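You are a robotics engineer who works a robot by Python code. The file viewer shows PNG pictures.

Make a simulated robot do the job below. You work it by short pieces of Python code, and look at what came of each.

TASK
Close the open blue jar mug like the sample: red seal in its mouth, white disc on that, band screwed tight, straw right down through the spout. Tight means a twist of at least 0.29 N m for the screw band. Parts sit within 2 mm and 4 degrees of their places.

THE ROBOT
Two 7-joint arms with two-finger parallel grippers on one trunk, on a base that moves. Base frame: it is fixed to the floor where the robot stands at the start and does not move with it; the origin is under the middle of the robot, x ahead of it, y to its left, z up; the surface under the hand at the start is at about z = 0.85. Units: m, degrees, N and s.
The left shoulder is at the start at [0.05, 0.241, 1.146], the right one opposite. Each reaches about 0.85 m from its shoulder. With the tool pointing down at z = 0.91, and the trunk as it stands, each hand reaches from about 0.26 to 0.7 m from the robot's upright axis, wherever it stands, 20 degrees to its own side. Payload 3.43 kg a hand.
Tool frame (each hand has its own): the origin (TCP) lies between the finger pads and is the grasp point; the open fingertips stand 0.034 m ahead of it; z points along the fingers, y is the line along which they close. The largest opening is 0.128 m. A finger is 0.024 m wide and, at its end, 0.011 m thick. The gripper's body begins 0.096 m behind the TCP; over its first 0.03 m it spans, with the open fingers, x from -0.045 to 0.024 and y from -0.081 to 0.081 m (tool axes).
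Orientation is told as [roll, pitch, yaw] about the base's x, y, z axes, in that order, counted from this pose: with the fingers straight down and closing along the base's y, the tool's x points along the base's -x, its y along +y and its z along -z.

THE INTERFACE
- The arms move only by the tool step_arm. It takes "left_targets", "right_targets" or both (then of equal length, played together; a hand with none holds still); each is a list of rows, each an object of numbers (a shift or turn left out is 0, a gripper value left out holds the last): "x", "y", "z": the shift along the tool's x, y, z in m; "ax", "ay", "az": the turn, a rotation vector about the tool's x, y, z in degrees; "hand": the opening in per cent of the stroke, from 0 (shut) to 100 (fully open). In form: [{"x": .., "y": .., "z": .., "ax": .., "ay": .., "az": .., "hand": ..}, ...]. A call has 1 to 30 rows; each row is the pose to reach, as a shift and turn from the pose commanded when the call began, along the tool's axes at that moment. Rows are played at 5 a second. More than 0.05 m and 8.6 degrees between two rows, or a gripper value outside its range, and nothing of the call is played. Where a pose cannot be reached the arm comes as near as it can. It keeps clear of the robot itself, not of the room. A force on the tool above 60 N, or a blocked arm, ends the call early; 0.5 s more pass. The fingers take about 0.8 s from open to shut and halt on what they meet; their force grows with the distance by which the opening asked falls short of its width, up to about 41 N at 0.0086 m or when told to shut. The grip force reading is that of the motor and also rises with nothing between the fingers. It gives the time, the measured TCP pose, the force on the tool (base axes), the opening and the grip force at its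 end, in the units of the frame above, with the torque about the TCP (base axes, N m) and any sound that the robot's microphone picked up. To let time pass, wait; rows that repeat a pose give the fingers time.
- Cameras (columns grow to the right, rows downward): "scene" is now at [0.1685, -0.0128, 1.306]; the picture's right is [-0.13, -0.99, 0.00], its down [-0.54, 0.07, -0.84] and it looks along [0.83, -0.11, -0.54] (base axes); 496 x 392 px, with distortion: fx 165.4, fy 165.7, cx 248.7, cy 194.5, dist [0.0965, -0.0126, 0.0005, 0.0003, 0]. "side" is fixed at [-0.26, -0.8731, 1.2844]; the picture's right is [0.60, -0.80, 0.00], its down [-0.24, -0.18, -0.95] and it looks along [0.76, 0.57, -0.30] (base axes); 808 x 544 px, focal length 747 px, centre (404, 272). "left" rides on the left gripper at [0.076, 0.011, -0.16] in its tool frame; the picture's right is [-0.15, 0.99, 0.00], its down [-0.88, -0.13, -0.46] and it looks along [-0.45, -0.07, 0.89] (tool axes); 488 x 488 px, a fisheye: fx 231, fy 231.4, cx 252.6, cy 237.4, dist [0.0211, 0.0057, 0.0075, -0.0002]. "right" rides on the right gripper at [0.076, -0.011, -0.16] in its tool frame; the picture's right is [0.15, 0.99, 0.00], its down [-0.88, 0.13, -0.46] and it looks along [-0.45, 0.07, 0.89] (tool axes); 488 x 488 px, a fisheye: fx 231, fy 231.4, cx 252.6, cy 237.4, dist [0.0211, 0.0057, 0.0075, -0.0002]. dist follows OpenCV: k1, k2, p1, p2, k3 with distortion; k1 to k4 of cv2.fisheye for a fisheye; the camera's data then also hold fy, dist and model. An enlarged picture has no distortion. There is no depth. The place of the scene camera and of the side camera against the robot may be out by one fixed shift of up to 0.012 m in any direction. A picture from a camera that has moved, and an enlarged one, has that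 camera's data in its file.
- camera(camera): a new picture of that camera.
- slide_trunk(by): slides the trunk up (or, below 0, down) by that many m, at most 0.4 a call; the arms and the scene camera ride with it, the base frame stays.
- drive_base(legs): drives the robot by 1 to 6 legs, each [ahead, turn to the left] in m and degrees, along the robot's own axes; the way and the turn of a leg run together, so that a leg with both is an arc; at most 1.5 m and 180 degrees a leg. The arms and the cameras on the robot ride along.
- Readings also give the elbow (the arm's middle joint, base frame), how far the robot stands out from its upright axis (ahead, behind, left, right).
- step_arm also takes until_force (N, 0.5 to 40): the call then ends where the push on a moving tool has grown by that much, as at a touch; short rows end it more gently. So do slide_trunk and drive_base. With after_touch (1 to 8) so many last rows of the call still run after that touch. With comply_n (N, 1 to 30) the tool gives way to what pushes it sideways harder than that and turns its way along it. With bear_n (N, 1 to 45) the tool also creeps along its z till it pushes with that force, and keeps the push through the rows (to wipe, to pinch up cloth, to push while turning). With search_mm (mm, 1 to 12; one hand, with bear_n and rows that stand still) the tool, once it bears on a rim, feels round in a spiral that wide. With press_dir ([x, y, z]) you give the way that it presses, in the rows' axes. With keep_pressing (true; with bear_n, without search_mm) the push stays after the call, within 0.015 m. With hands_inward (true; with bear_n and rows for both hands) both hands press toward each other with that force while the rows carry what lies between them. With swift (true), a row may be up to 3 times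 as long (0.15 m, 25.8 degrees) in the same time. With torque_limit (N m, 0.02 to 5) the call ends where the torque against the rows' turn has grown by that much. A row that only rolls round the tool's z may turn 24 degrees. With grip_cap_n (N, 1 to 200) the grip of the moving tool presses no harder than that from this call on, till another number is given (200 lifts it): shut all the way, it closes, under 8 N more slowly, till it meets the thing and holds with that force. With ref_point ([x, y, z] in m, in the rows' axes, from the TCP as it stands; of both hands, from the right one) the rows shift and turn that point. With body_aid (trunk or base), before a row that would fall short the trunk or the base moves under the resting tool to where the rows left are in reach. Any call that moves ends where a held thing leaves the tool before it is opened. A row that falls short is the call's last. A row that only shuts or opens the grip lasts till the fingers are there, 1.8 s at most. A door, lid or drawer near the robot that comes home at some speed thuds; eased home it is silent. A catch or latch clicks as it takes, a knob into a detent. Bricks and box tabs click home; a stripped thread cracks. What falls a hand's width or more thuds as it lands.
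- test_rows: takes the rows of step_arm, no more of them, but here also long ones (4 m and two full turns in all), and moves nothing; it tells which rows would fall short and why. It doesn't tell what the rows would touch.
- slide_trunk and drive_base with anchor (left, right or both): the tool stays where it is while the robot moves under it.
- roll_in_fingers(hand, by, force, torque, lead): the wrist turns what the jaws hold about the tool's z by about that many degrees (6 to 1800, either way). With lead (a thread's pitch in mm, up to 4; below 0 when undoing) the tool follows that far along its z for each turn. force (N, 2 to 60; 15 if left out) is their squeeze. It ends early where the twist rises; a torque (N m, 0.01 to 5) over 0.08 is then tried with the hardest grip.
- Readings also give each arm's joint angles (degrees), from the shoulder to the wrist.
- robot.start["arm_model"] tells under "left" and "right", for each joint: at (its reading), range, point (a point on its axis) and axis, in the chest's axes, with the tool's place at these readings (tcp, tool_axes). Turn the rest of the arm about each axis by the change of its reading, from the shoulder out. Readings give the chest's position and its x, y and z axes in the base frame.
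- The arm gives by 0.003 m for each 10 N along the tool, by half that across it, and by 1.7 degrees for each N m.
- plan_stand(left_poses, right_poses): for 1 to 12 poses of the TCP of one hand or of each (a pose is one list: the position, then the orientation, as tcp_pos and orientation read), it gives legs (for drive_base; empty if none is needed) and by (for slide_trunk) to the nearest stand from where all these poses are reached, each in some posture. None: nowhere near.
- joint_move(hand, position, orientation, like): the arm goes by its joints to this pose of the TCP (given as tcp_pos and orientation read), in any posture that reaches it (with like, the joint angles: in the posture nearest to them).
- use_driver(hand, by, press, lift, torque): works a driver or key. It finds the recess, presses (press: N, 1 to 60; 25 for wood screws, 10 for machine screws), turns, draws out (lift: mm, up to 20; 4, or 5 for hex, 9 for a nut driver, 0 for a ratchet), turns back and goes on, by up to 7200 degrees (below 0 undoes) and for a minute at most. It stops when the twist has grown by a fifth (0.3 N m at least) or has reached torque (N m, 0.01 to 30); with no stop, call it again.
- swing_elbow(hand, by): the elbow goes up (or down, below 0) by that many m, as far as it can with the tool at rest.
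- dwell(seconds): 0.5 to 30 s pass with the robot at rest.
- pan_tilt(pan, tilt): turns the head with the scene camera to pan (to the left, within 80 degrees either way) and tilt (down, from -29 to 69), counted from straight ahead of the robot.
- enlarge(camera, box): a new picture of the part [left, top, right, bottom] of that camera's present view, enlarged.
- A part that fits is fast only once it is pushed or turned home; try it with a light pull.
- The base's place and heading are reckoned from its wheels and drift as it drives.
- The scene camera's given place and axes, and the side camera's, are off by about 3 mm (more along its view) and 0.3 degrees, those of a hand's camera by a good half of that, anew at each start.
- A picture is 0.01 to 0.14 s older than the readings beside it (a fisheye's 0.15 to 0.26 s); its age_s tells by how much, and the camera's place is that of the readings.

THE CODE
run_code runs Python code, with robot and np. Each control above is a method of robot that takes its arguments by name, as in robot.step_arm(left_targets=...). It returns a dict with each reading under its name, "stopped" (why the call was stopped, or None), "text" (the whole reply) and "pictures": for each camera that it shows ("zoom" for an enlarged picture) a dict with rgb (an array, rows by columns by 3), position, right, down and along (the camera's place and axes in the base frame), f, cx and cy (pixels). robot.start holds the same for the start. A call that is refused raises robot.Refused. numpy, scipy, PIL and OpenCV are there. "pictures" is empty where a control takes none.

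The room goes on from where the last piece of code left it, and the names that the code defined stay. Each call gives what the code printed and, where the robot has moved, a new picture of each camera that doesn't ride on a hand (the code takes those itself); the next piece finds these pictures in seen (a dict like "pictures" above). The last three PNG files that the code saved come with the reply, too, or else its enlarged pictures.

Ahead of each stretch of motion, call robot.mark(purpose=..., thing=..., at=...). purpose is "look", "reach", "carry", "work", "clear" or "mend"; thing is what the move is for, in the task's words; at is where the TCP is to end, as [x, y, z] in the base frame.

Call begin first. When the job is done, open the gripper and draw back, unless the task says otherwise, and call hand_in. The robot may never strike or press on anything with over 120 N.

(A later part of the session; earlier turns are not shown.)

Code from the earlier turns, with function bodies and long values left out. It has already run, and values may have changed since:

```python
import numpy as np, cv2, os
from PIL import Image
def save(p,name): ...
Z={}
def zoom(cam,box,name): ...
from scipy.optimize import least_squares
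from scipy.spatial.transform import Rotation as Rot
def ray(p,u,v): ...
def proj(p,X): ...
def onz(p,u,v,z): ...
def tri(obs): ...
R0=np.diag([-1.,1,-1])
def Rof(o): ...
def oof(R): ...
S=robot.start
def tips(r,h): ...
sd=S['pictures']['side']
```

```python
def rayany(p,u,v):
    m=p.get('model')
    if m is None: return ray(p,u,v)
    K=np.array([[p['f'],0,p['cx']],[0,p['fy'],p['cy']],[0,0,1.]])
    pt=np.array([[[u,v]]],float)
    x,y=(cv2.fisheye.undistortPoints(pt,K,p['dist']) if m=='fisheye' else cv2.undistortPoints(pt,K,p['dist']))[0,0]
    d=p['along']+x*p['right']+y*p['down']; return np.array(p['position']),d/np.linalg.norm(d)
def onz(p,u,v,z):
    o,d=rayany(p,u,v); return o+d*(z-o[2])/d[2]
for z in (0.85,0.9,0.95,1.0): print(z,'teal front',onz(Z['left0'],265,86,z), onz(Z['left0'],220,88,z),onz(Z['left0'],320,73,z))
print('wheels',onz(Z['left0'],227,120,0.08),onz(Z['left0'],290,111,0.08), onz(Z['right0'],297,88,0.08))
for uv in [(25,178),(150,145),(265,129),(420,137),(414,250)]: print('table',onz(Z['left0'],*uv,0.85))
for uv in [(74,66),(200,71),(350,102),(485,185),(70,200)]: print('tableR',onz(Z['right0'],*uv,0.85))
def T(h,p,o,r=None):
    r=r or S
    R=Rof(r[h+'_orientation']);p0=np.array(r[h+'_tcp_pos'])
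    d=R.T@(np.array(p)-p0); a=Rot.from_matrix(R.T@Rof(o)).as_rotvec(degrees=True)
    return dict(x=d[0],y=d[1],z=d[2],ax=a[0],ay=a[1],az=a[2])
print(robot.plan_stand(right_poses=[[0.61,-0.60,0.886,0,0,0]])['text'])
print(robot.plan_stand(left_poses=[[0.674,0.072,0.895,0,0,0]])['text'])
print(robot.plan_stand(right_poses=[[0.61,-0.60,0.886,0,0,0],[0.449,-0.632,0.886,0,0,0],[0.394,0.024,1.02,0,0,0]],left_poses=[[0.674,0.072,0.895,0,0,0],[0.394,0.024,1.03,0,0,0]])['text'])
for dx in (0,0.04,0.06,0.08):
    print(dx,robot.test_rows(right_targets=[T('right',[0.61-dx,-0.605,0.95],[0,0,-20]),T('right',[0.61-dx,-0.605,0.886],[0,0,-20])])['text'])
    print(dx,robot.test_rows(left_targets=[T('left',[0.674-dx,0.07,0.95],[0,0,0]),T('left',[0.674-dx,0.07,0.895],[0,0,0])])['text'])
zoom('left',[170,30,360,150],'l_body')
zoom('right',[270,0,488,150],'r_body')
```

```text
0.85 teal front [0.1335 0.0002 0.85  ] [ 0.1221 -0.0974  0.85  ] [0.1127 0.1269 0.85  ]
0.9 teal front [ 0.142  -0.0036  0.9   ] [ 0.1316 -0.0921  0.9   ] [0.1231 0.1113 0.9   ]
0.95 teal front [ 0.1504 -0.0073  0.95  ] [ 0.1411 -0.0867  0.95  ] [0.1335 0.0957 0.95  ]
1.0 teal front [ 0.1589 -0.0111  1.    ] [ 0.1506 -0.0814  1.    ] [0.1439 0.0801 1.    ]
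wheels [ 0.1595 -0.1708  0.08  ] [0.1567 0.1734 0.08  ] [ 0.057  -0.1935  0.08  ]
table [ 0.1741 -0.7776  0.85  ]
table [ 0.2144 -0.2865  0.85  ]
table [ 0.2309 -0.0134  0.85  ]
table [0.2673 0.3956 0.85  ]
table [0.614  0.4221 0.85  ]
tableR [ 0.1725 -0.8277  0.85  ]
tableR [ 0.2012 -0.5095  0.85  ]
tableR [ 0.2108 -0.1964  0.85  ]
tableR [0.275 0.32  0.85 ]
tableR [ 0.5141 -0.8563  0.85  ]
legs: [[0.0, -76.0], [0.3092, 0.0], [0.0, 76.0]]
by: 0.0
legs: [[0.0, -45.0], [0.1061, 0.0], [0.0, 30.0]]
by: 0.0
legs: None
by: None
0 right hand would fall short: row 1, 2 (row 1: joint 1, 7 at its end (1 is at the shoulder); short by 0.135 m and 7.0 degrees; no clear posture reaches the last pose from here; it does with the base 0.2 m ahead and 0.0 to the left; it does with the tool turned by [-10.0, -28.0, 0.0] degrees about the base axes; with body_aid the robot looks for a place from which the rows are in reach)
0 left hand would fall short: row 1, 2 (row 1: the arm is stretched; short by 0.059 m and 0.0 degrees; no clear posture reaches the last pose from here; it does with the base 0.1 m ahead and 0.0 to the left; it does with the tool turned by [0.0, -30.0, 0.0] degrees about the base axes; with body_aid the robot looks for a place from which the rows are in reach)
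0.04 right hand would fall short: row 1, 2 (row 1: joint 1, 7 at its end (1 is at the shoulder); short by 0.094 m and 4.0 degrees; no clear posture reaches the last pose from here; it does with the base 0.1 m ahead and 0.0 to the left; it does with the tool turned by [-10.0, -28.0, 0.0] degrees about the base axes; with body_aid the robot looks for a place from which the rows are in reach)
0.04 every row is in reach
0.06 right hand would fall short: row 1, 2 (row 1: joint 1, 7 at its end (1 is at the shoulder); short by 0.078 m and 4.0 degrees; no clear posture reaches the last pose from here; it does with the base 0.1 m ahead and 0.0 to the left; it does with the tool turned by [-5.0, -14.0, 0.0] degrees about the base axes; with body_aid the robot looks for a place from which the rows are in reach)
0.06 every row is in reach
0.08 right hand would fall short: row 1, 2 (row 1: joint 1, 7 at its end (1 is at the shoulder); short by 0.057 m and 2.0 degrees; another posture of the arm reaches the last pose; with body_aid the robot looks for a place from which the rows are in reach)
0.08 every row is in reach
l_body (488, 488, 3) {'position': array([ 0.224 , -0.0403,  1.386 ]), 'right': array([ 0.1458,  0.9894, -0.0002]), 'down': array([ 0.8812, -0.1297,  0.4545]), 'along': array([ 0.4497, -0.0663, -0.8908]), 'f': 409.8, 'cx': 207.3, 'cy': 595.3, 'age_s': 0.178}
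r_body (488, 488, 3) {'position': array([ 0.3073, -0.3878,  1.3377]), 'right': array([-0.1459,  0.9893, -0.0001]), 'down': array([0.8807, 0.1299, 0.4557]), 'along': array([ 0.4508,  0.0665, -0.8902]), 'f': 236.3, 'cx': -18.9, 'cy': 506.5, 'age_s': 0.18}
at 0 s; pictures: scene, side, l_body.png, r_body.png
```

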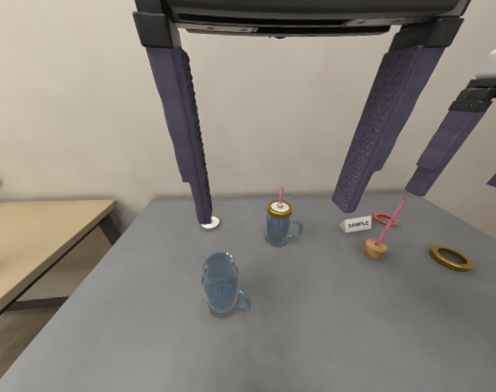

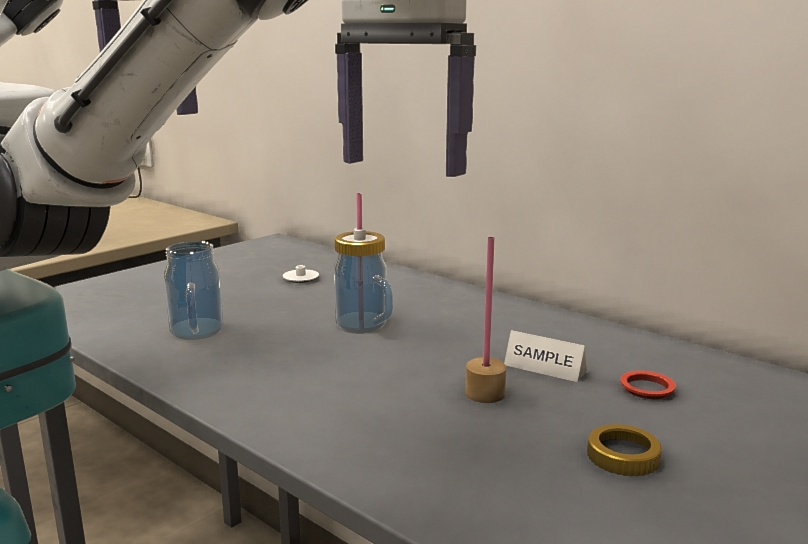

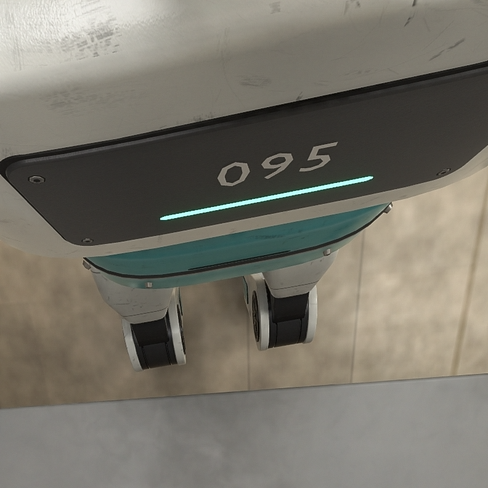

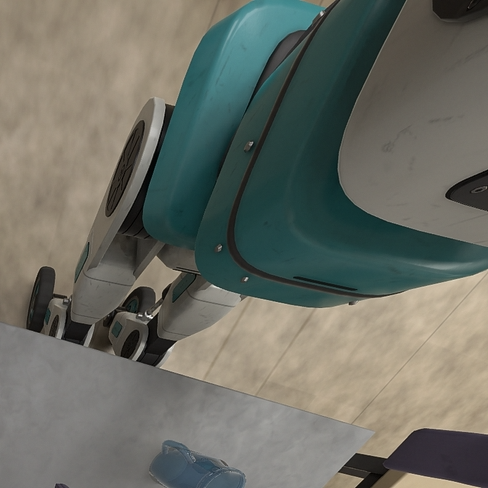

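```python
Z['side0']=sd
print('bolt1',tri([('l_body',87,265),('r_body',219,247),('s_body',10,329)]))
print('bolt2',tri([('l_body',149,285),('r_body',244,279),('s_body',99,290)]))
print('waist bottom', [ (lambda o,d:o+d*(y-o[1])/d[1])(*ray(Z['s_body'],95,344)) for y in (-0.1,-0.13)])
print('hip', [ (lambda o,d:o+d*(y-o[1])/d[1])(*ray(Z['s_body'],42,520)) for y in (-0.1,-0.15)])
AM=S['arm_model']
def fk(h,q,full=False):
    m=AM[h];R=np.eye(3);t=np.zeros(3);P=[]
    for i in range(7):
        a=np.array(m['axis'][i]);a/=np.linalg.norm(a);p=np.array(m['point'][i])
        P.append(R@p+t)
        Ri=Rot.from_rotvec(a*np.radians(q[i]-m['at'][i])).as_matrix()
        t=t+R@(p-Ri@p);R=R@Ri
    X=R@np.array(m['tcp'])+t;Rt=R@np.array(m['tool_axes']).T
    return (X,Rt,P) if full else (X,Rt)
def ik(h,p,R,q0,chest=(0,0,1.1453),head=0,w=1e-4,margin=3):
    Rb=Rot.from_euler('z',head,degrees=True).as_matrix()
    p=Rb.T@(np.array(p)-np.array(chest));R=Rb.T@R
    rg=np.array(AM[h]['range']);lo=rg[:,0]+margin;hi=rg[:,1]-margin
    q0=np.clip(q0,lo+.01,hi-.01)
    def f(q):
        X,Rt=fk(h,q);return np.r_[(X-p),0.3*Rot.from_matrix(Rt@R.T).as_rotvec(),w*np.radians(q-q0)*10]
    s=least_squares(f,q0,bounds=(lo,hi));return s.x,np.linalg.norm(s.fun[:3]),np.degrees(np.linalg.norm(s.fun[3:6])/.3)
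qR=np.array(S['right_joint angles']);qL=np.array(S['left_joint angles'])
for dx in (0.06,0.08,0.10):
  for dz in (0,0.04):
    ch=(dx,0,1.1453+dz)
    print('dx',dx,dz)
    for n,p,o in [('seal',[0.612,-0.61,0.888],[0,0,-60]),('band',[0.45,-0.635,0.888],[0,0,-60]),('jar',[0.394,0.024,1.02],[0,0,0]),('jarhigh',[0.394,0.024,1.2],[0,0,0])]:
        q,e,a=ik('right',p,Rof(o),qR,ch);print(' ',n,q.round(0),round(e,4),round(a,1),fk('right',q,True)[2][3]+ch)
```

```text
bolt1 (array([ 0.0929, -0.1141,  0.9193]), [array([-18.4,  19.9,   0.4]), array([-13.4,  -5.1,   3. ]), array([ 31.8, -14.8,  -3.5])])
bolt2 (array([ 0.1388, -0.0788,  0.9285]), [array([ 3. ,  1.8, -0.7]), array([ 1.2, -7.1, -6. ]), array([-4.2,  5.3,  6.8])])
waist bottom [array([ 0.1248, -0.1   ,  0.8837]), array([ 0.1099, -0.13  ,  0.8993])]
hip [array([ 0.0592, -0.1   ,  0.75  ]), array([ 0.0386, -0.15  ,  0.7846])]
dx 0.06 0
  seal [ -63.  140.    0.   46.  -19.   63. -149.] 0.0302 4.2 [ 0.3296 -0.4418  1.2347]
  band [ -35.  107.   10.   71.  -67.   71. -136.] 0.0 0.0 [ 0.1803 -0.5361  1.2127]
  jar [-63. 144.  85. 125. -67.  74. -93.] 0.0837 12.2 [ 0.3448 -0.4072  1.2629]
  jarhigh [ -44.  144.   90.  111.  -45.   87. -101.] 0.0954 14.3 [ 0.2913 -0.4071  1.3353]
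dx 0.06 0.04
  seal [ -63.  138.    0.   52.  -21.   55. -148.] 0.0415 5.3 [ 0.3253 -0.4473  1.2726]
  band [ -44.  108.   11.   70.  -64.   65. -138.] 0.0 0.0 [ 0.1935 -0.5345  1.2444]
  jar [-63. 144.  79. 127. -70.  69. -93.] 0.0867 12.3 [ 0.3455 -0.4074  1.3009]
  jarhigh [-48. 144.  90. 114. -49.  84. -99.] 0.0903 13.5 [ 0.3057 -0.4071  1.3604]
dx 0.08 0
  seal [ -63.  139.    0.   46.  -19.   64. -150.] 0.0196 2.7 [ 0.3461 -0.4463  1.2329]
  band [ -22.  102.    3.   75.  -74.   75. -134.] 0.0 0.0 [ 0.1731 -0.5443  1.198 ]
  jar [-63. 144.  86. 127. -66.  75. -90.] 0.0825 12.0 [ 0.3646 -0.4071  1.2633]
  jarhigh [-42. 144.  90. 112. -43.  86. -99.] 0.0927 13.9 [ 0.3045 -0.4071  1.3415]
dx 0.08 0.04
  seal [ -63.  137.    0.   52.  -21.   56. -149.] 0.0307 4.0 [ 0.3416 -0.452   1.2706]
  band [ -34.  103.    7.   74.  -71.   68. -135.] 0.0 0.0 [ 0.1851 -0.5432  1.2325]
  jar [-63. 144.  80. 129. -70.  69. -90.] 0.0855 12.1 [ 0.3654 -0.4074  1.3012]
  jarhigh [-46. 144.  90. 116. -47.  83. -97.] 0.0881 13.2 [ 0.3195 -0.4071  1.3671]
dx 0.1 0
  seal [ -63.  137.    0.   46.  -20.   65. -151.] 0.0092 1.3 [ 0.3623 -0.4511  1.231 ]
  band [ -12.  109.  -16.   79.  -65.   67. -137.] 0.0 0.0 [ 0.1876 -0.5368  1.233 ]
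  jar [-63. 144.  87. 130. -66.  75. -88.] 0.082 12.0 [ 0.3844 -0.4071  1.2637]
  jarhigh [-40. 144.  90. 114. -41.  86. -98.] 0.0905 13.6 [ 0.317  -0.4071  1.3479]
dx 0.1 0.04
  seal [ -63.  136.    0.   52.  -22.   57. -149.] 0.0201 2.6 [ 0.3576 -0.4567  1.2686]
  band [ -18.  104.  -11.   78.  -69.   65. -136.] 0.0 0.0 [ 0.1909 -0.5431  1.2456]
  jar [-63. 144.  81. 132. -70.  69. -87.] 0.085 12.0 [ 0.3853 -0.4073  1.3016]
  jarhigh [-44. 144.  90. 118. -45.  83. -95.] 0.0862 12.9 [ 0.3325 -0.4071  1.3741]
at 0 s; pictures: none, as the robot has not moved
```

```python
for q4 in (2,5,10,15,20,30,40):
    P=fk('right',[60,30,0,q4,0,0,0],True)[2]; print(q4,np.linalg.norm(P[5]-P[1]))
ch=(0.08,0,1.1453)
q=np.array([90,40,-90,40,-10,80,-100.])
for n,p,o in [('start',[0.46,-0.376,1.177],[0,0,0]),('sealhi',[0.612,-0.61,0.96],[0,0,-40]),('seal',[0.612,-0.61,0.888],[0,0,-40]),('band',[0.45,-0.635,0.888],[0,0,-40]),('straw',[0.48,-0.435,1.05],[0,0,0]),('jar',[0.394,0.024,1.02],[0,0,0]),('jarhigh',[0.394,0.024,1.2],[0,0,0])]:
    q,e,a=ik('right',p,Rof(o),q,ch);print(' ',n,q.round(0),round(e,4),round(a,1),fk('right',q,True)[2][3]+ch)
q=qL.copy()
for n,p,o in [('dischi',[0.674,0.07,1.0],[0,0,0]),('disc',[0.674,0.07,0.895],[0,0,0]),('jar',[0.394,0.024,1.03],[0,0,0]),('jar',[0.394,0.024,1.03],[0,0,-45]),('jar',[0.394,0.024,1.03],[0,0,-90])]:
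    q,e,a=ik('left',p,Rof(o),q,ch);print(' L',n,q.round(0),round(e,4),round(a,1),fk('left',q,True)[2][3]+ch)
def Rside(az,tilt,camup=True):
    # tool z points to azimuth az, tilt below horizontal
    a,t=np.radians(az),np.radians(tilt)
    z=np.array([np.cos(a)*np.cos(t),np.sin(a)*np.cos(t),-np.sin(t)])
    x=np.array([np.cos(a)*np.sin(t),np.sin(a)*np.sin(t),np.cos(t)])*(1 if camup else -1)
    return np.c_[x,np.cross(z,x),z]
rng=np.random.default_rng(0)
def iks(h,p,R,ch,n=12,head=0):
    out=[];rg=np.array(AM[h]['range'])
    for i in range(n):
        q,e,a=ik(h,p,R,rng.uniform(rg[:,0],rg[:,1]),ch,head)
        if e<1e-3 and a<.3: out.append(q)
    return out
for az in(-90,-70):
 for tilt in (20,45):
  for cu in(True,False):
    R=Rside(az,tilt,cu);print('hold',az,tilt,cu,oof(R))
    for q in iks('left',[0.394,0.03,0.91],R,ch,6): print('    ',q.round(0),fk('left',q,True)[2][3]+ch)
```

```text
2 0.6105875782871314
5 0.6111498027156449
10 0.6111562464687842
15 0.6099996254697325
20 0.6076821431578726
30 0.5995844578128284
40 0.5869248701504107
  start [ 153.   60. -123.   94.  -59.  112. -149.] 0.0 0.0 [ 0.2156 -0.5017  1.2912]
  sealhi [ 101.   45. -119.   18.  -68.   91. -169.] 0.0002 0.0 [ 0.3587 -0.4483  1.1812]
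  seal [  93.   47. -118.   21.  -65.   84. -168.] 0.0 0.0 [ 0.3563 -0.4539  1.1493]
  band [ 104.   88. -109.   75.  -88.   86. -153.] 0.0 0.0 [ 0.1625 -0.5501  1.1468]
  straw [ 120.   76.  -99.  100.  -79.  108. -155.] 0.0 0.0 [ 0.2142 -0.5369  1.1894]
  jar [117.  10. -94. 108. -64.  83. -84.] 0.0 0.0 [ 0.4057 -0.275   1.2842]
  jarhigh [131.   8. -81.  86. -50. 104. -93.] 0.0 0.0 [ 0.3634 -0.2621  1.3492]
 L dischi [101.   5. -93.  46.  99. -96.  41.] 0.0 0.0 [0.4354 0.2496 1.2014]
 L disc [ 91.   7. -96.  50.  95. -86.  43.] 0.0 0.0 [0.4402 0.258  1.1497]
 L jar [112.  19. -88. 115. 113. -90.  96.] 0.0 0.0 [0.407  0.3242 1.2586]
 L jar [107.  19. -83. 115. 110. -94.  53.] 0.0 0.0 [0.4154 0.3224 1.237 ]
 L jar [103.  18. -79. 115. 108. -98.   9.] 0.0 0.0 [0.4219 0.3193 1.2172]
hold -90 20 True [ 0. 70. 90.]
     [  83.   61. -117.  127.  -16.   17. -105.] [0.2919 0.5047 1.1171]
     [  7.  42. -25. 127. -84.  59. -53.] [0.1755 0.4434 0.914 ]
     [  3.  34. -18. 127. -89.  68. -53.] [0.1608 0.4105 0.8867]
hold -90 20 False [  0. -70. -90.]
     [ 101.   54. -138.  127. -152.  -19. -145.] [0.3221 0.4842 1.1674]
     [  98.   56. -134.  127. -161.  -17. -137.] [0.3154 0.4901 1.1564]
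     [ 105.   51. -144.  127. -140.  -21. -156.] [0.3322 0.4738 1.1838]
     [ 12.  49. -34. 127. 100. -51. -55.] [0.1911 0.4684 0.9425]
     [  77.   63. -110.  127.  -27.   18.   85.] [0.2838 0.5078 1.1036]
hold -90 45 True [ 0. 45. 90.]
     [-63. 136.  44. 134. -74.  14. -25.] [0.3445 0.4456 1.2384]
     [  13.    8.  -14.  134.   61. -112.  144.] [0.2157 0.2786 0.8491]
     [  40.   48.  -51.  134. -100.   67.  -20.] [0.2809 0.4595 0.984 ]
hold -90 45 False [  0. -45. -90.]
     [ 123.   38. -144.  134.  -49.    7.  134.] [0.349  0.4224 1.2705]
     [-63. 136.  44. 134. 106. -14. -25.] [0.3445 0.4456 1.2383]
hold -70 20 True [ -0.  70. 110.]
     [  50.   67.  -89.  141. -161.   12.   35.] [0.2353 0.5197 1.057 ]
     [ -17.    9.   -4.  141. -116.   76.  -48.] [0.0593 0.2893 0.8467]
hold -70 20 False [  0. -70. -70.]
     [  91.   60. -135.  141.  -52.  -19.  114.] [0.299  0.5016 1.1348]
     [ 49.  67. -89. 141.  20. -12.  34.] [0.2346 0.5197 1.0562]
     [ 50.  67. -90. 141.  18. -11.  36.] [0.236  0.5197 1.0579]
hold -70 45 True [  0.  45. 110.]
hold -70 45 False [ -0. -45. -70.]
at 0 s; pictures: none, as the robot has not moved
```

```python
from scipy.ndimage import map_coordinates, gaussian_filter
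def circ(c,r,th,n=None):
    th=np.radians(th)
    P=r*np.stack([np.cos(th),np.sin(th),0*th],-1)
    if n is not None: P=P@Rot.from_rotvec([n[0],n[1],0],degrees=True).as_matrix().T
    return np.array(c)+P
def overlay(p,circles=(),pts=(),name='ov.png',s=1,uv=()):
    im=cv2.resize(p['rgb'].copy(),None,fx=s,fy=s,interpolation=cv2.INTER_CUBIC)
    for cc in circles:
        for u in proj(p,circ(cc[0],cc[1],np.arange(0,360,5.),*cc[2:])):
            cv2.circle(im,tuple(int(round(((a+.5)*s-.5)*16)) for a in u),16,(0,255,0),-1,cv2.LINE_AA,4)
    for X in pts:
        u=proj(p,X);cv2.drawMarker(im,tuple(int(round((a+.5)*s-.5)) for a in u),(0,255,255),cv2.MARKER_CROSS,10,1)
    for u in uv: cv2.circle(im,tuple(int(round(((a+.5)*s-.5)*16)) for a in u),16,(255,0,255),-1,cv2.LINE_AA,4)
    if name: Image.fromarray(im).save(name)
    return im
def snap(p,UV,N,win=4,sig=0.8,thr=2.0):
    g=gaussian_filter(p['rgb'].astype(float),(sig,sig,0));out=[]
    t=np.arange(-win,win+.01,.25)
    for u,n in zip(UV,N):
        Q=u+t[:,None]*n
        if Q.min()<1 or Q[:,0].max()>g.shape[1]-2 or Q[:,1].max()>g.shape[0]-2: continue
        v=np.stack([map_coordinates(g[...,k],[Q[:,1],Q[:,0]],order=1) for k in range(3)],-1)
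        d=np.linalg.norm(v[4:]-v[:-4],axis=1);i=np.argmax(d)
        if d[i]>thr and 0<i<len(d)-1: out.append(Q[i+2])
    return np.array(out)
def ell_edges(p,pts,win=3,n=72,keep=None):
    e=cv2.fitEllipse(np.array(pts,np.float32))
    for it in range(2):
        (cx,cy),(a,b),ang=e;th=np.linspace(0,2*np.pi,n,endpoint=False);c,s=np.cos(np.radians(ang)),np.sin(np.radians(ang));M=np.array([[c,-s],[s,c]])
        UV=np.c_[a/2*np.cos(th),b/2*np.sin(th)]@M.T+[cx,cy];N=np.c_[b*np.cos(th),a*np.sin(th)]@M.T;N/=np.linalg.norm(N,axis=1)[:,None]
        if keep is not None:
            m=np.array([keep(*u) for u in UV]);UV=UV[m];N=N[m]
        E=snap(p,UV,N,win if it==0 else min(win,2));e=cv2.fitEllipse(E.astype(np.float32))
    return E
def cres(p,E,c,r,n=None):
    U=proj(p,circ(c,r,np.arange(0,361,2.),n));A=U[:-1];D=U[1:]-A;Mid=A+D/2
    i=np.argmin(((E[:,None]-Mid[None])**2).sum(-1),1)
    return (D[i,0]*(E-A[i])[:,1]-D[i,1]*(E-A[i])[:,0])/np.linalg.norm(D[i],axis=1)
ED={}
ED['s_band','bandin']=ell_edges(Z['s_band'],[(214,199),(260,149),(360,133),(480,157),(570,210),(595,258),(550,307),(440,322),(330,301),(240,245)])
ED['r_band','bandin']=ell_edges(Z['r_band'],[(205,252),(218,220),(248,209),(290,226),(320,275),(308,312),(275,324),(230,305)])
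ED['s_seal','sealout']=ell_edges(Z['s_seal'],[(137,217),(190,165),(320,143),(480,167),(600,225),(636,280),(590,335),(460,354),(300,330),(180,277)])
ED['l_jar','rim']=ell_edges(Z['l_jar'],[(184,310),(207,247),(285,208),(350,228),(384,290),(362,362),(285,401),(215,378)],win=2.5)
ED['s_jar','rim']=ell_edges(Z['s_jar'],[(251,110),(280,88),(350,75),(420,75),(462,94),(430,118),(365,130),(288,128)],win=2.5)
ED['c_jar','rim']=ell_edges(Z['c_jar'],[(122,120),(145,68),(205,37),(260,53),(286,100),(265,148),(200,181),(145,169)],win=2.5)
ED['r_jar','rim']=ell_edges(Z['r_jar'],[(214,335),(240,280),(305,247),(340,258),(354,288),(325,338),(260,367),(228,360)],win=2.5)
ED['s_disc','discout']=ell_edges(Z['s_disc'],[(248,277),(290,243),(350,228),(480,224),(550,240),(575,266),(530,303),(420,321),(310,313)],keep=lambda u,v:not(360<u<460 and v<260))
ims=[cv2.resize(overlay(Z[k[0]],uv=E,name=None),(600,500)) for k,E in ED.items()]
Image.fromarray(np.vstack([np.hstack(ims[:2]),np.hstack(ims[2:4])])).save('a.png')
Image.fromarray(np.vstack([np.hstack(ims[4:6]),np.hstack(ims[6:8])])).save('b.png')
```

```text
at 0 s; pictures: a.png, b.png
```

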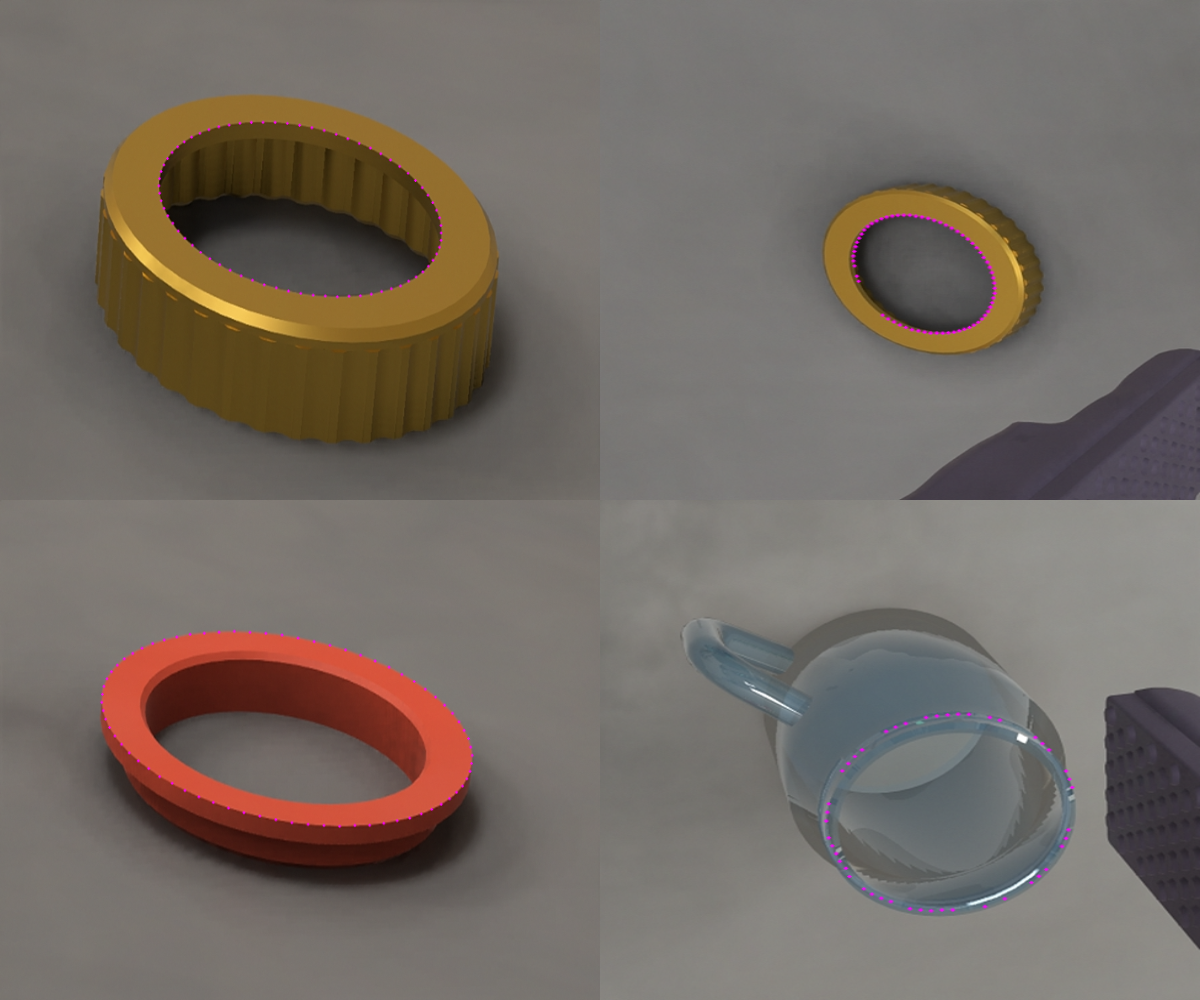

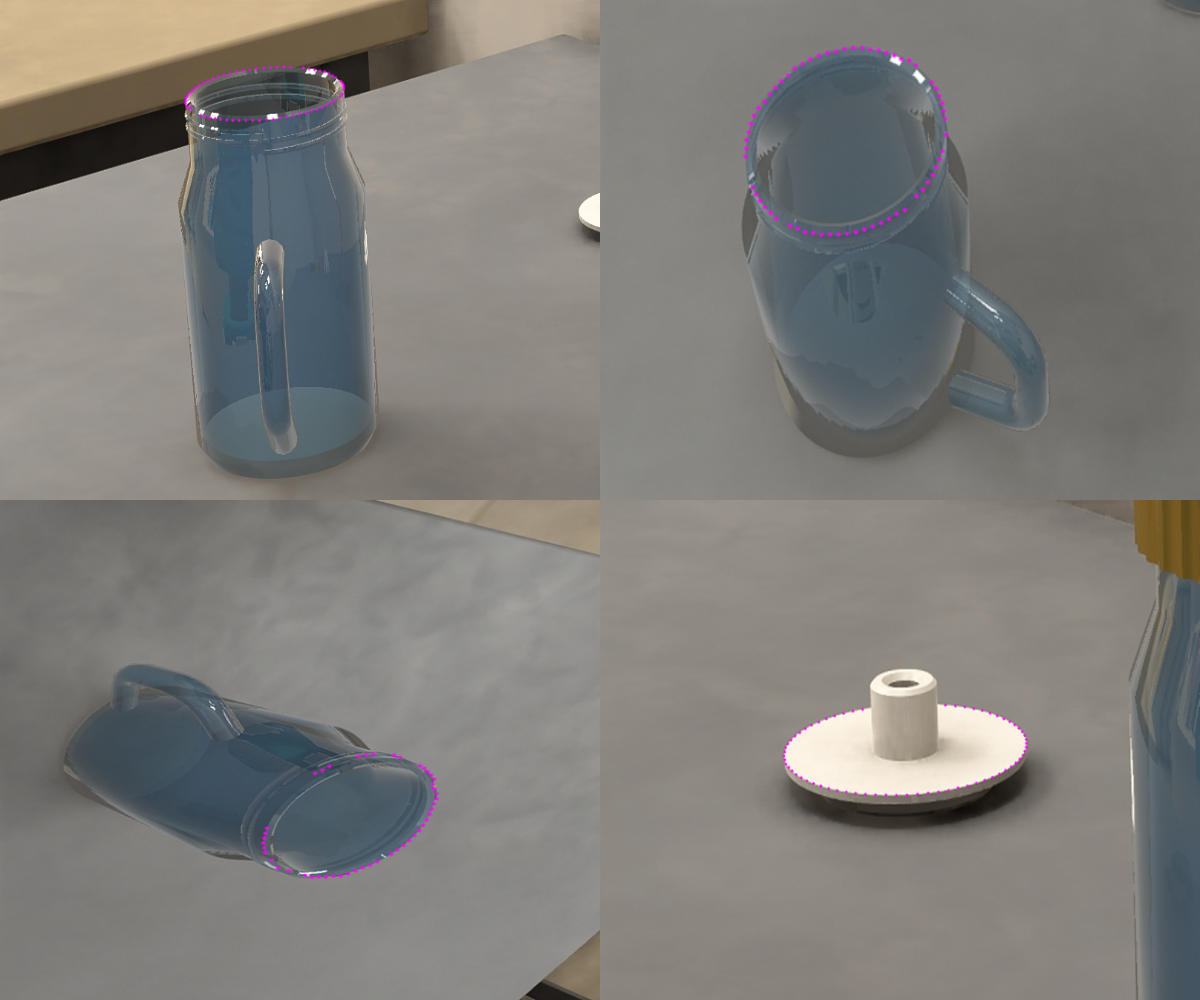

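```python
def zoom(cam,box,name,v=False):
    r=robot.enlarge(camera=cam,box=[int(round(b)) for b in box])
    p=r['pictures']['zoom']; p['cam']=cam; Z[name]=p; save(p,name+'.png'); return p
for k,p in Z.items():
    p['cam']={'s':'side','c':'scene','l':'left','r':'right'}[k[0]]
zoom('left',[60,215,145,300],'l_band')
zoom('left',[285,255,345,315],'l_disc')
zoom('scene',[420,230,490,285],'c_band')
zoom('scene',[180,180,300,250],'c_disc')
zoom('scene',[320,150,440,235],'c_fing')
zoom('side',[150,70,240,130],'s_lfing')
Image.fromarray(np.hstack([Z['l_band']['rgb'],Z['l_disc']['rgb']])).save('a.png')
Image.fromarray(np.hstack([Z['c_band']['rgb'],Z['c_disc']['rgb']])).save('b.png')
im=np.zeros((544,1304,3),np.uint8);im[:388,:496]=Z['c_fing']['rgb'];im[:,496:]=Z['s_lfing']['rgb'];Image.fromarray(im).save('c.png')
```

```text
at 0 s; pictures: a.png, b.png, c.png
```

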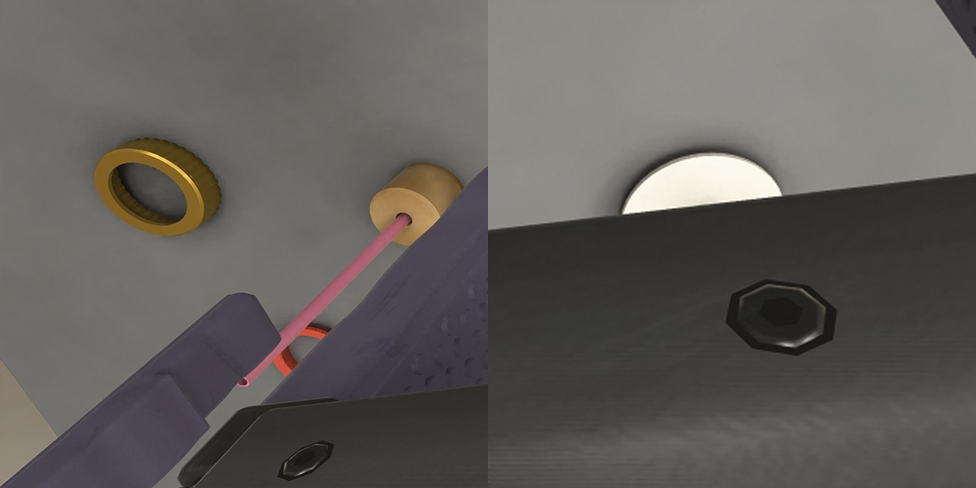

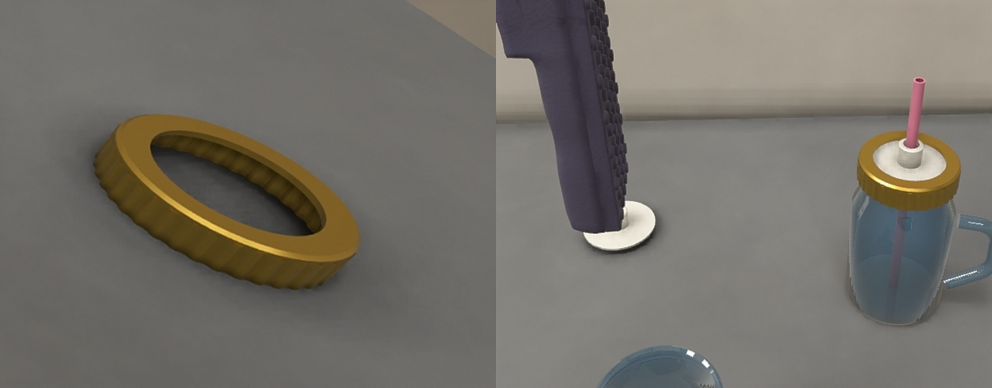

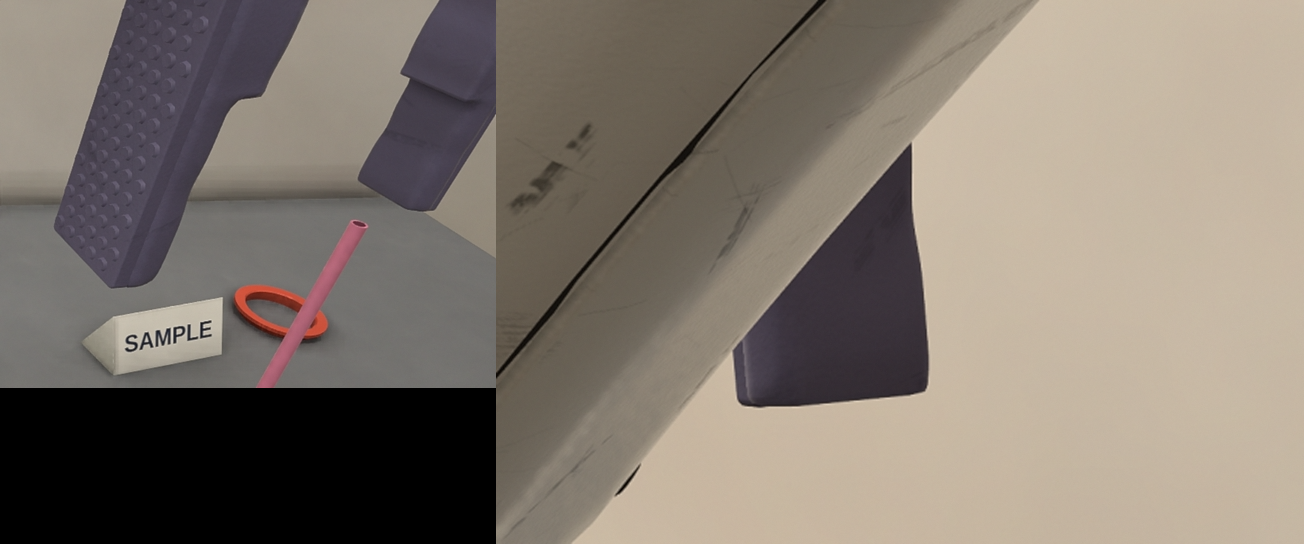

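```python
ED['l_band','bandin']=ell_edges(Z['l_band'],[(108,181),(116,166),(135,162),(165,173),(187,205),(180,220),(160,224),(125,208)],win=1.5)
ED['c_band','bandin']=ell_edges(Z['c_band'],[(150,145),(170,131),(220,138),(280,168),(326,218),(308,236),(250,226),(185,191)],win=2)
E=ell_edges(Z['r_band'],[(205,252),(218,220),(248,209),(290,226),(320,275),(308,312),(275,324),(230,305)],keep=lambda u,v:(u-262)-(v-267)>-10);ED['r_band','bandin']=E
ED['c_straw','sealout']=ell_edges(Z['c_straw'],[(158,132),(166,121),(185,119),(225,128),(258,150),(266,166),(250,179),(205,172),(172,153)],win=2,keep=lambda u,v: abs((u-236)+(v-160)*0.57)>17)
ED['l_disc','discout']=snap(Z['l_disc'],np.array([(139,204),(152,184),(175,167),(200,158),(225,155),(255,160),(277,172),(290,187)],float),np.array([(-.9,-.4),(-.75,-.66),(-.5,-.87),(-.2,-.98),(0,-1),(.3,-.95),(.6,-.8),(.85,-.5)]),win=2)
ED['l_jar','rim']=np.array([(183,310),(207,246),(285,208),(350,227),(385,290),(364,363),(285,403),(214,379)],float)
PT=[('s_straw','stop',423,23),('r_straw','stop',220.5,396),('c_straw','stop',302,48),('l_band','stop',244.5,382),
('s_straw','hole',407,409),('r_straw','hole',307,164),('c_straw','hole',168.5,281),('l_band','hole',403.5,219.5),
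('s_sample','sstop',382.5,31),('c_disc','sstop',919.3-496,80),
('s_straw','cardTL',483,303),('c_fing','cardTL',115,317),('r_straw','cardTL',350,436),
('s_straw','cardTR',705,348),('c_fing','cardTR',222,297),('r_straw','cardTR',87,428),
('s_straw','cardBR',683,459),('c_fing','cardBR',221,354),('r_straw','cardBR',111,331)]
FT=[('s_fing','right',1,1,124,366),('s_fing','right',-1,1,193.5,353),('s_fing','right',1,-1,609.5,431),
('r_fB','right',1,1,161,138.5),('r_fB','right',-1,1,122,259),('r_fA','right',1,-1,287,117.5),('r_fA','right',-1,-1,287,249),
('l_fB','left',1,1,139,117.5),('l_fB','left',-1,1,139,245),('l_fA','left',1,-1,261,131),('l_fA','left',-1,-1,300,255),
('c_fing','left',1,-1,113,288),('c_fing','left',-1,-1,54,228),('s_lfing','left',1,-1,738-496,405)]
CAMS=['side','scene','left','right']
def corr(p,c):
    A=np.c_[p['right'],p['down'],p['along']];A2=A@Rot.from_rotvec(c[3:6],degrees=True).as_matrix()
    q=dict(p);q['position']=p['position']+A@(c[:3]/1000)+(c[6:9]/1000 if len(c)>6 else 0);q['right'],q['down'],q['along']=A2.T
    q['cx']=p['cx']-.5;q['cy']=p['cy']-.5
    return q
pn=sorted({a[1] for a in PT});P0={n:tri([(a[0],a[2],a[3]) for a in PT if a[1]==n])[0] for n in pn}
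C0={'bandin':[.449,-.632,.866,.027],'sealout':[.612,-.605,.86,.033],'rim':[.394,.023,.98,.033],'discout':[.674,.07,.858,.033]}
cn=list(C0)
def unpack(x):
    cc={c:(np.r_[x[6*i:6*i+6],x[24:27]] if i<2 else x[6*i:6*i+6]) for i,c in enumerate(CAMS)}
    fg=x[27:30];k=30;P={n:x[k+3*i:k+3*i+3]/1000 for i,n in enumerate(pn)};k+=3*len(pn)
    C={n:x[k+4*i:k+4*i+4]/1000 for i,n in enumerate(cn)};return cc,fg,P,C
def res(x,v=False):
    cc,fg,P,C=unpack(x);Q={};r=[]
    def g(n):
        if n not in Q:Q[n]=corr(Z[n],cc[Z[n]['cam']])
        return Q[n]
    for n,k,u,vv in PT:
        r.append((proj(g(n),P[k])-[u,vv])/0.8)
        if v:print(n,k,r[-1])
    for n,h,sx,sy,u,vv in FT:
        X=np.array(S[h+'_tcp_pos'])+Rof(S[h+'_orientation'])@np.array([sx*(.012+fg[0]/1e3),sy*(.0639+fg[1]/1e3),.034+fg[2]/1e3])
        r.append((proj(g(n),X)-[u,vv])/2.5)
        if v:print(n,h,sx,sy,r[-1])
    for (n,k),E in ED.items():
        e=cres(g(n),E,C[k][:3],C[k][3]);r.append(e/(1.5 if k=='rim' else .6)*np.sqrt(6/len(E)))
        if v:print(n,k,e.std(),e.mean())
    for i in range(4): r.append(x[6*i:6*i+6]/(np.array([3,3,5,.3,.3,.3])*(1 if i<2 else .55)))
    r.append(x[24:27]/6);r.append(fg/.5)
    return np.concatenate(r)
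x0=np.r_[np.zeros(30),np.concatenate([P0[n] for n in pn])*1000,np.concatenate([C0[n] for n in cn])*1000]
s=least_squares(res,x0);CC,fg,PP,CI=unpack(s.x);res(s.x,True)
print(s.cost,CC,fg,PP,CI,sep='\n');print(np.sqrt(np.diag(np.linalg.inv(s.jac.T@s.jac))).round(2))
```

```text
s_straw stop [0.3978 0.54  ]
r_straw stop [0.7406 0.7733]
c_straw stop [-0.9192  0.1662]
l_band stop [-2.4604 -1.3385]
s_straw hole [ 0.4116 -0.9956]
r_straw hole [-0.6059 -0.2255]
c_straw hole [-0.7212  0.3595]
l_band hole [ 0.4465 -1.3462]
s_sample sstop [-0.1797  0.3533]
c_disc sstop [ 0.1229 -0.6576]
s_straw cardTL [-0.4852 -0.4278]
c_fing cardTL [-1.8144 -1.0956]
r_straw cardTL [-1.1299 -1.0866]
s_straw cardTR [-0.5086  0.5275]
c_fing cardTR [ 0.2627 -0.5232]
r_straw cardTR [-0.2205  0.3245]
s_straw cardBR [-0.3198  0.4023]
c_fing cardBR [ 0.2824 -0.6029]
r_straw cardBR [-0.0495  0.1792]
s_fing right 1 1 [0.3805 0.1345]
s_fing right -1 1 [ 0.0215 -0.1555]
s_fing right 1 -1 [-0.1955 -0.1711]
r_fB right 1 1 [-0.9111 -0.2419]
r_fB right -1 1 [-0.2829 -0.5197]
r_fA right 1 -1 [ 0.5867 -0.3757]
r_fA right -1 -1 [ 0.0012 -0.0805]
l_fB left 1 1 [-0.0439 -0.4222]
l_fB left -1 1 [0.5443 0.2588]
l_fA left 1 -1 [ 0.2126 -0.2964]
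l_fA left -1 -1 [ 0.303  -0.1853]
c_fing left 1 -1 [-0.2091  0.1294]
c_fing left -1 -1 [-0.0082 -0.5755]
s_lfing left 1 -1 [ 0.4501 -0.866 ]
s_band bandin 0.23324613471315567 0.002538641378372755
r_band bandin 0.342366787533279 -0.0753990207061072
s_seal sealout 0.2646777359317089 -0.029195121697317045
l_jar rim 2.2303845364970325 0.8596336915793042
s_jar rim 1.669024281639357 0.42693885209172827
c_jar rim 1.0494163715546183 -1.0058649583837698
r_jar rim 1.4385997802135764 -0.06929735863085588
s_disc discout 0.251486997650314 0.08975454725580713
l_band bandin 0.3237846135614018 0.029830449567422767
c_band bandin 0.2726759577730541 0.030890146615087107
c_straw sealout 0.2130204555810274 0.15594038375329008
l_disc discout 0.3609481668843455 -0.10095535729497032
46.85552753959136
{'side': array([-1.4836, -1.6166, -1.0866,  0.0635,  0.0283, -0.0121, -0.7423,  6.82  , -3.7297]), 'scene': array([-0.5236,  1.8802,  5.1838,  0.0607, -0.0661, -0.3149, -0.7423,  6.82  , -3.7297]), 'left': array([ 1.9713,  0.5056, -3.2639, -0.0281,  0.0086,  0.0957]), 'right': array([-1.114 , -1.4037, -4.625 ,  0.1182,  0.0688,  0.0782])}
[-0.1391  1.1922  0.1686]
{'cardBR': array([ 0.5805, -0.513 ,  0.85  ]), 'cardTL': array([ 0.5887, -0.4082,  0.8943]), 'cardTR': array([ 0.6004, -0.5107,  0.8944]), 'hole': array([ 0.4796, -0.4343,  0.8893]), 'sstop': array([ 0.5693, -0.1548,  1.0565]), 'stop': array([ 0.4809, -0.4343,  1.0531])}
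{'bandin': array([ 0.4426, -0.629 ,  0.8688,  0.0269]), 'sealout': array([ 0.6163, -0.5923,  0.8595,  0.0335]), 'rim': array([0.394 , 0.0267, 0.9821, 0.0337]), 'discout': array([0.6731, 0.079 , 0.8579, 0.033 ])}
[2.24 2.13 2.87 0.07 0.09 0.05 2.23 2.07 2.9  0.08 0.08 0.06 0.38 0.45 0.81 0.08 0.07 0.06 0.37 0.48 0.66 0.1  0.07 0.06 2.73 2.2  2.33 0.15 0.18
 0.48 0.95 0.63 1.08 0.88 0.53 0.98 0.94 0.61 1.01 0.64 0.47 0.87 0.85 0.58 0.75 0.47 0.35 0.68 0.73 0.61 0.96 0.07 1.   0.72 1.05 0.08 0.54 0.51
 0.74 0.16 1.38 0.85 1.18 0.1 ]
at 0 s; pictures: none, as the robot has not moved
```

```python
def G(n): return corr(Z[n],CC[Z[n]['cam']])
def rz(n,c,u,v):
    # silhouette point -> radius and height
    o,d=ray(G(n),u,v);t=((np.array(c[:2])-o[:2])@d[:2])/(d[:2]@d[:2]);X=o+t*d;return round(np.linalg.norm(X[:2]-c[:2]),4),round(X[2],4)
def zr(n,c,u,v,r,near=True):
    o,d=ray(G(n),u,v);t=((np.array(c[:2])-o[:2])@d[:2])/(d[:2]@d[:2]);X=o+t*d;h=np.sqrt(r*r-((X[:2]-c[:2])**2).sum())/np.linalg.norm(d[:2]);return round((X+d*(-h if near else h))[2],4)
c=CI['sealout'];print('seal flange bottom',zr('s_seal',c,440,375,.0335),'top',zr('s_seal',c,440,354,.0335),'plug bottom r',np.linalg.norm(onz(G('s_seal'),420,398,0.8497)[:2]-c[:2]),'plug sil',rz('s_seal',c,169,294),rz('s_seal',c,589,355),'inner',np.linalg.norm(onz(G('s_seal'),340,230,0.8497)[:2]-c[:2]),np.linalg.norm(onz(G('s_seal'),440,331,c[2])[:2]-c[:2]))
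c=CI['discout'];print('disc bottom',zr('s_disc',c,415,330,.033),'spout',rz('s_disc',c,365,240),rz('s_disc',c,455,240),'top',rz('s_disc',c,409,196),'hole',rz('s_disc',c,380,196),rz('s_disc',c,439,195),'plug',np.linalg.norm(onz(G('s_disc'),415,343,0.85)[:2]-c[:2]),rz('s_disc',c,528,314))
c=CI['rim'];print('jar',[rz('s_jar',c,*u) for u in [(250,112),(250,128),(252,142),(255,170),(241,222),(268,480),(463,97),(466,112),(467,127),(467,158),(491,200),(510,460)]])
print('jar inner',[np.linalg.norm(onz(G('l_jar'),*u,.982)[:2]-c[:2]) for u in [(194,315),(375,295),(280,393)]])
c=CI['bandin'];print('band',[rz('s_band',c,*u) for u in [(136,210),(129,300),(671,285),(660,385)]],'under top',zr('s_band',c,370,151,.0269,False))
c=PP['sstop'];print('sample',[rz('s_sample',c,*u) for u in [(294,205),(476,200),(296,238),(476,230),(385,160),(363,170),(407,170),(374,100),(393,100),(385,190),(390,490)]],zr('s_sample',c,385,257,.04))
c=PP['stop'];print('straw',[rz('s_straw',c,*u) for u in [(413,30),(433,30),(399,400),(419,400),(346,460),(467,460)]])
Z2={k:G(k) for k in ['s_jar','l_jar','c_jar']}
print('handle',onz(G('l_jar'),68,128,0.89),onz(G('c_jar'),365,275,0.92),zr('s_jar',CI['rim'],363,262,.04))
```

```text
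seal flange bottom 0.8562 top 0.8594 plug bottom r 0.027598469871936718 plug sil (np.float64(0.028), np.float64(0.8475)) (np.float64(0.0287), np.float64(0.8476)) inner 0.024824139175849875 0.026757523816412773
disc bottom 0.8557 spout (np.float64(0.0091), np.float64(0.8646)) (np.float64(0.009), np.float64(0.8638)) top (np.float64(0.0001), np.float64(0.8736)) hole (np.float64(0.0057), np.float64(0.8738)) (np.float64(0.0062), np.float64(0.8735)) plug 0.023932988031123092 (np.float64(0.0232), np.float64(0.8474))
jar [(np.float64(0.0324), np.float64(0.9815)), (np.float64(0.0329), np.float64(0.9762)), (np.float64(0.0327), np.float64(0.9715)), (np.float64(0.0327), np.float64(0.962)), (np.float64(0.0386), np.float64(0.945)), (np.float64(0.0384), np.float64(0.8546)), (np.float64(0.0344), np.float64(0.9812)), (np.float64(0.035), np.float64(0.9761)), (np.float64(0.0349), np.float64(0.971)), (np.float64(0.0342), np.float64(0.9604)), (np.float64(0.0408), np.float64(0.9454)), (np.float64(0.0403), np.float64(0.8528))]
jar inner [np.float64(0.029602892578081786), np.float64(0.02994545338415893), np.float64(0.03011418553420991)]
band [(np.float64(0.0379), np.float64(0.8651)), (np.float64(0.0378), np.float64(0.8499)), (np.float64(0.0378), np.float64(0.8669)), (np.float64(0.038), np.float64(0.8504))] under top 0.8656
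sample [(np.float64(0.038), np.float64(0.9838)), (np.float64(0.0378), np.float64(0.9847)), (np.float64(0.0376), np.float64(0.9695)), (np.float64(0.0377), np.float64(0.9717)), (np.float64(0.0001), np.float64(1.0021)), (np.float64(0.0091), np.float64(0.998)), (np.float64(0.0092), np.float64(0.9977)), (np.float64(0.004), np.float64(1.0277)), (np.float64(0.0039), np.float64(1.0276)), (np.float64(0.0001), np.float64(0.9893)), (np.float64(0.0003), np.float64(0.8553))] 0.972
straw [(np.float64(0.0039), np.float64(1.0502)), (np.float64(0.0039), np.float64(1.0505)), (np.float64(0.0042), np.float64(0.8922)), (np.float64(0.004), np.float64(0.8927)), (np.float64(0.0253), np.float64(0.8641)), (np.float64(0.0247), np.float64(0.867))]
handle [ 0.3464 -0.0355  0.89  ] [ 0.3496 -0.0342  0.92  ] 0.9401
at 0 s; pictures: none, as the robot has not moved
```

```python
import time
dx=0.075
def ps(h,p,o):
    r=robot.plan_stand(**{h+'_poses':[[p[0]-dx,p[1],p[2]]+[float(a) for a in o]]});print(h,p,o,r['legs'],r['by'])
for p,o in [([.6163,-.5923,.889],[0,0,-55]),([.6163,-.5923,.96],[0,0,-55]),([.4426,-.629,.889],[0,0,-55]),([.394,.0267,1.01],[0,0,60]),([.394,.0267,1.01],[0,0,0]),([.394,.0267,1.01],[0,0,-90]),([.394,.0267,1.01],[0,0,180]),([.394,.0267,1.22],[0,0,0]),([.48,-.434,1.05],[0,0,-20])]: ps('right',p,o)
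for p,o in [([.673,.079,.894],[0,0,0]),([.394,.0267,1.02],[0,0,30]),([.394,.035,.905],[0,75,90]),([.394,.12,.93],[0,75,90])]: ps('left',p,o)
ch=(dx,0,1.1453)
qa,e,a=ik('right',[.60,-.585,1.0],Rof([0,0,-55]),[105,50,-120,35,-65,95,-150],ch);print(qa,e,a)
for t in np.linspace(0,1,11):
    X,R,P=fk('right',qR+(qa-qR)*t,True);print(X+ch,oof(R),P[3]+ch)
```

```text
right [0.6163, -0.5923, 0.889] [0, 0, -55] [[0.0, -63.4], [0.1677, 0.0], [0.0, 63.4]] 0.0
right [0.6163, -0.5923, 0.96] [0, 0, -55] [[0.0, -63.4], [0.1677, 0.0], [0.0, 63.4]] 0.0
right [0.4426, -0.629, 0.889] [0, 0, -55] [[0.075, 0.0]] 0.0
right [0.394, 0.0267, 1.01] [0, 0, 60] [[-0.075, 0.0]] 0.0
right [0.394, 0.0267, 1.01] [0, 0, 0] [[-0.075, 0.0]] 0.0
right [0.394, 0.0267, 1.01] [0, 0, -90] [[-0.075, 0.0]] 0.0
right [0.394, 0.0267, 1.01] [0, 0, 180] [[-0.075, 0.0]] 0.0
right [0.394, 0.0267, 1.22] [0, 0, 0] [[0.0, -90.0], [-0.15, 0.0], [0.0, 90.0]] 0.0
right [0.48, -0.434, 1.05] [0, 0, -20] [] 0.0
left [0.673, 0.079, 0.894] [0, 0, 0] [[0.0, -45.0], [0.1061, 0.0], [0.0, 45.0]] 0.0
left [0.394, 0.0267, 1.02] [0, 0, 30] [] 0.0
left [0.394, 0.035, 0.905] [0, 75, 90] [] 0.0
left [0.394, 0.12, 0.93] [0, 75, 90] [] 0.0
[ 111.9926   50.7889 -121.9208   35.3198  -70.3476   92.9761 -143.8118] 1.7569995381694914e-06 0.0003137973167998135
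[ 0.4577 -0.3766  1.1762] [ 0.0182  0.0201 -0.0439] [ 0.1819 -0.4741  1.3428]
[ 0.4474 -0.4602  1.1713] [  7.7174  -2.9587 -16.2502] [ 0.1412 -0.5024  1.3125]
[ 0.4325 -0.5271  1.14  ] [ 16.0915  -1.4455 -29.6892] [ 0.1156 -0.5249  1.2713]
[ 0.4244 -0.5697  1.0883] [ 22.8746   3.5507 -39.3168] [ 0.1079 -0.5408  1.2255]
[ 0.4295 -0.5865  1.0275] [ 26.9376  10.1    -45.0549] [ 0.1183 -0.5496  1.182 ]
[ 0.4479 -0.5818  0.9704] [ 27.9869  16.2441 -47.7658] [ 0.1445 -0.5512  1.1474]
[ 0.4756 -0.5652  0.9269] [ 26.0382  20.4024 -48.7739] [ 0.182  -0.546   1.1268]
[ 0.508  -0.5487  0.9034] [ 21.3315  21.4211 -49.3876] [ 0.2249 -0.5345  1.1235]
[ 0.5416 -0.5432  0.9042] [ 14.5756  18.5286 -50.463 ] [ 0.2667 -0.5175  1.1382]
[ 0.574  -0.5553  0.9343] [  7.0004  11.3558 -52.2904] [ 0.3011 -0.4959  1.1694]
[ 0.6   -0.585  1.   ] [ -0.       0.0003 -54.9999] [ 0.3229 -0.4706  1.2137]
at 0 s; pictures: scene, side
```

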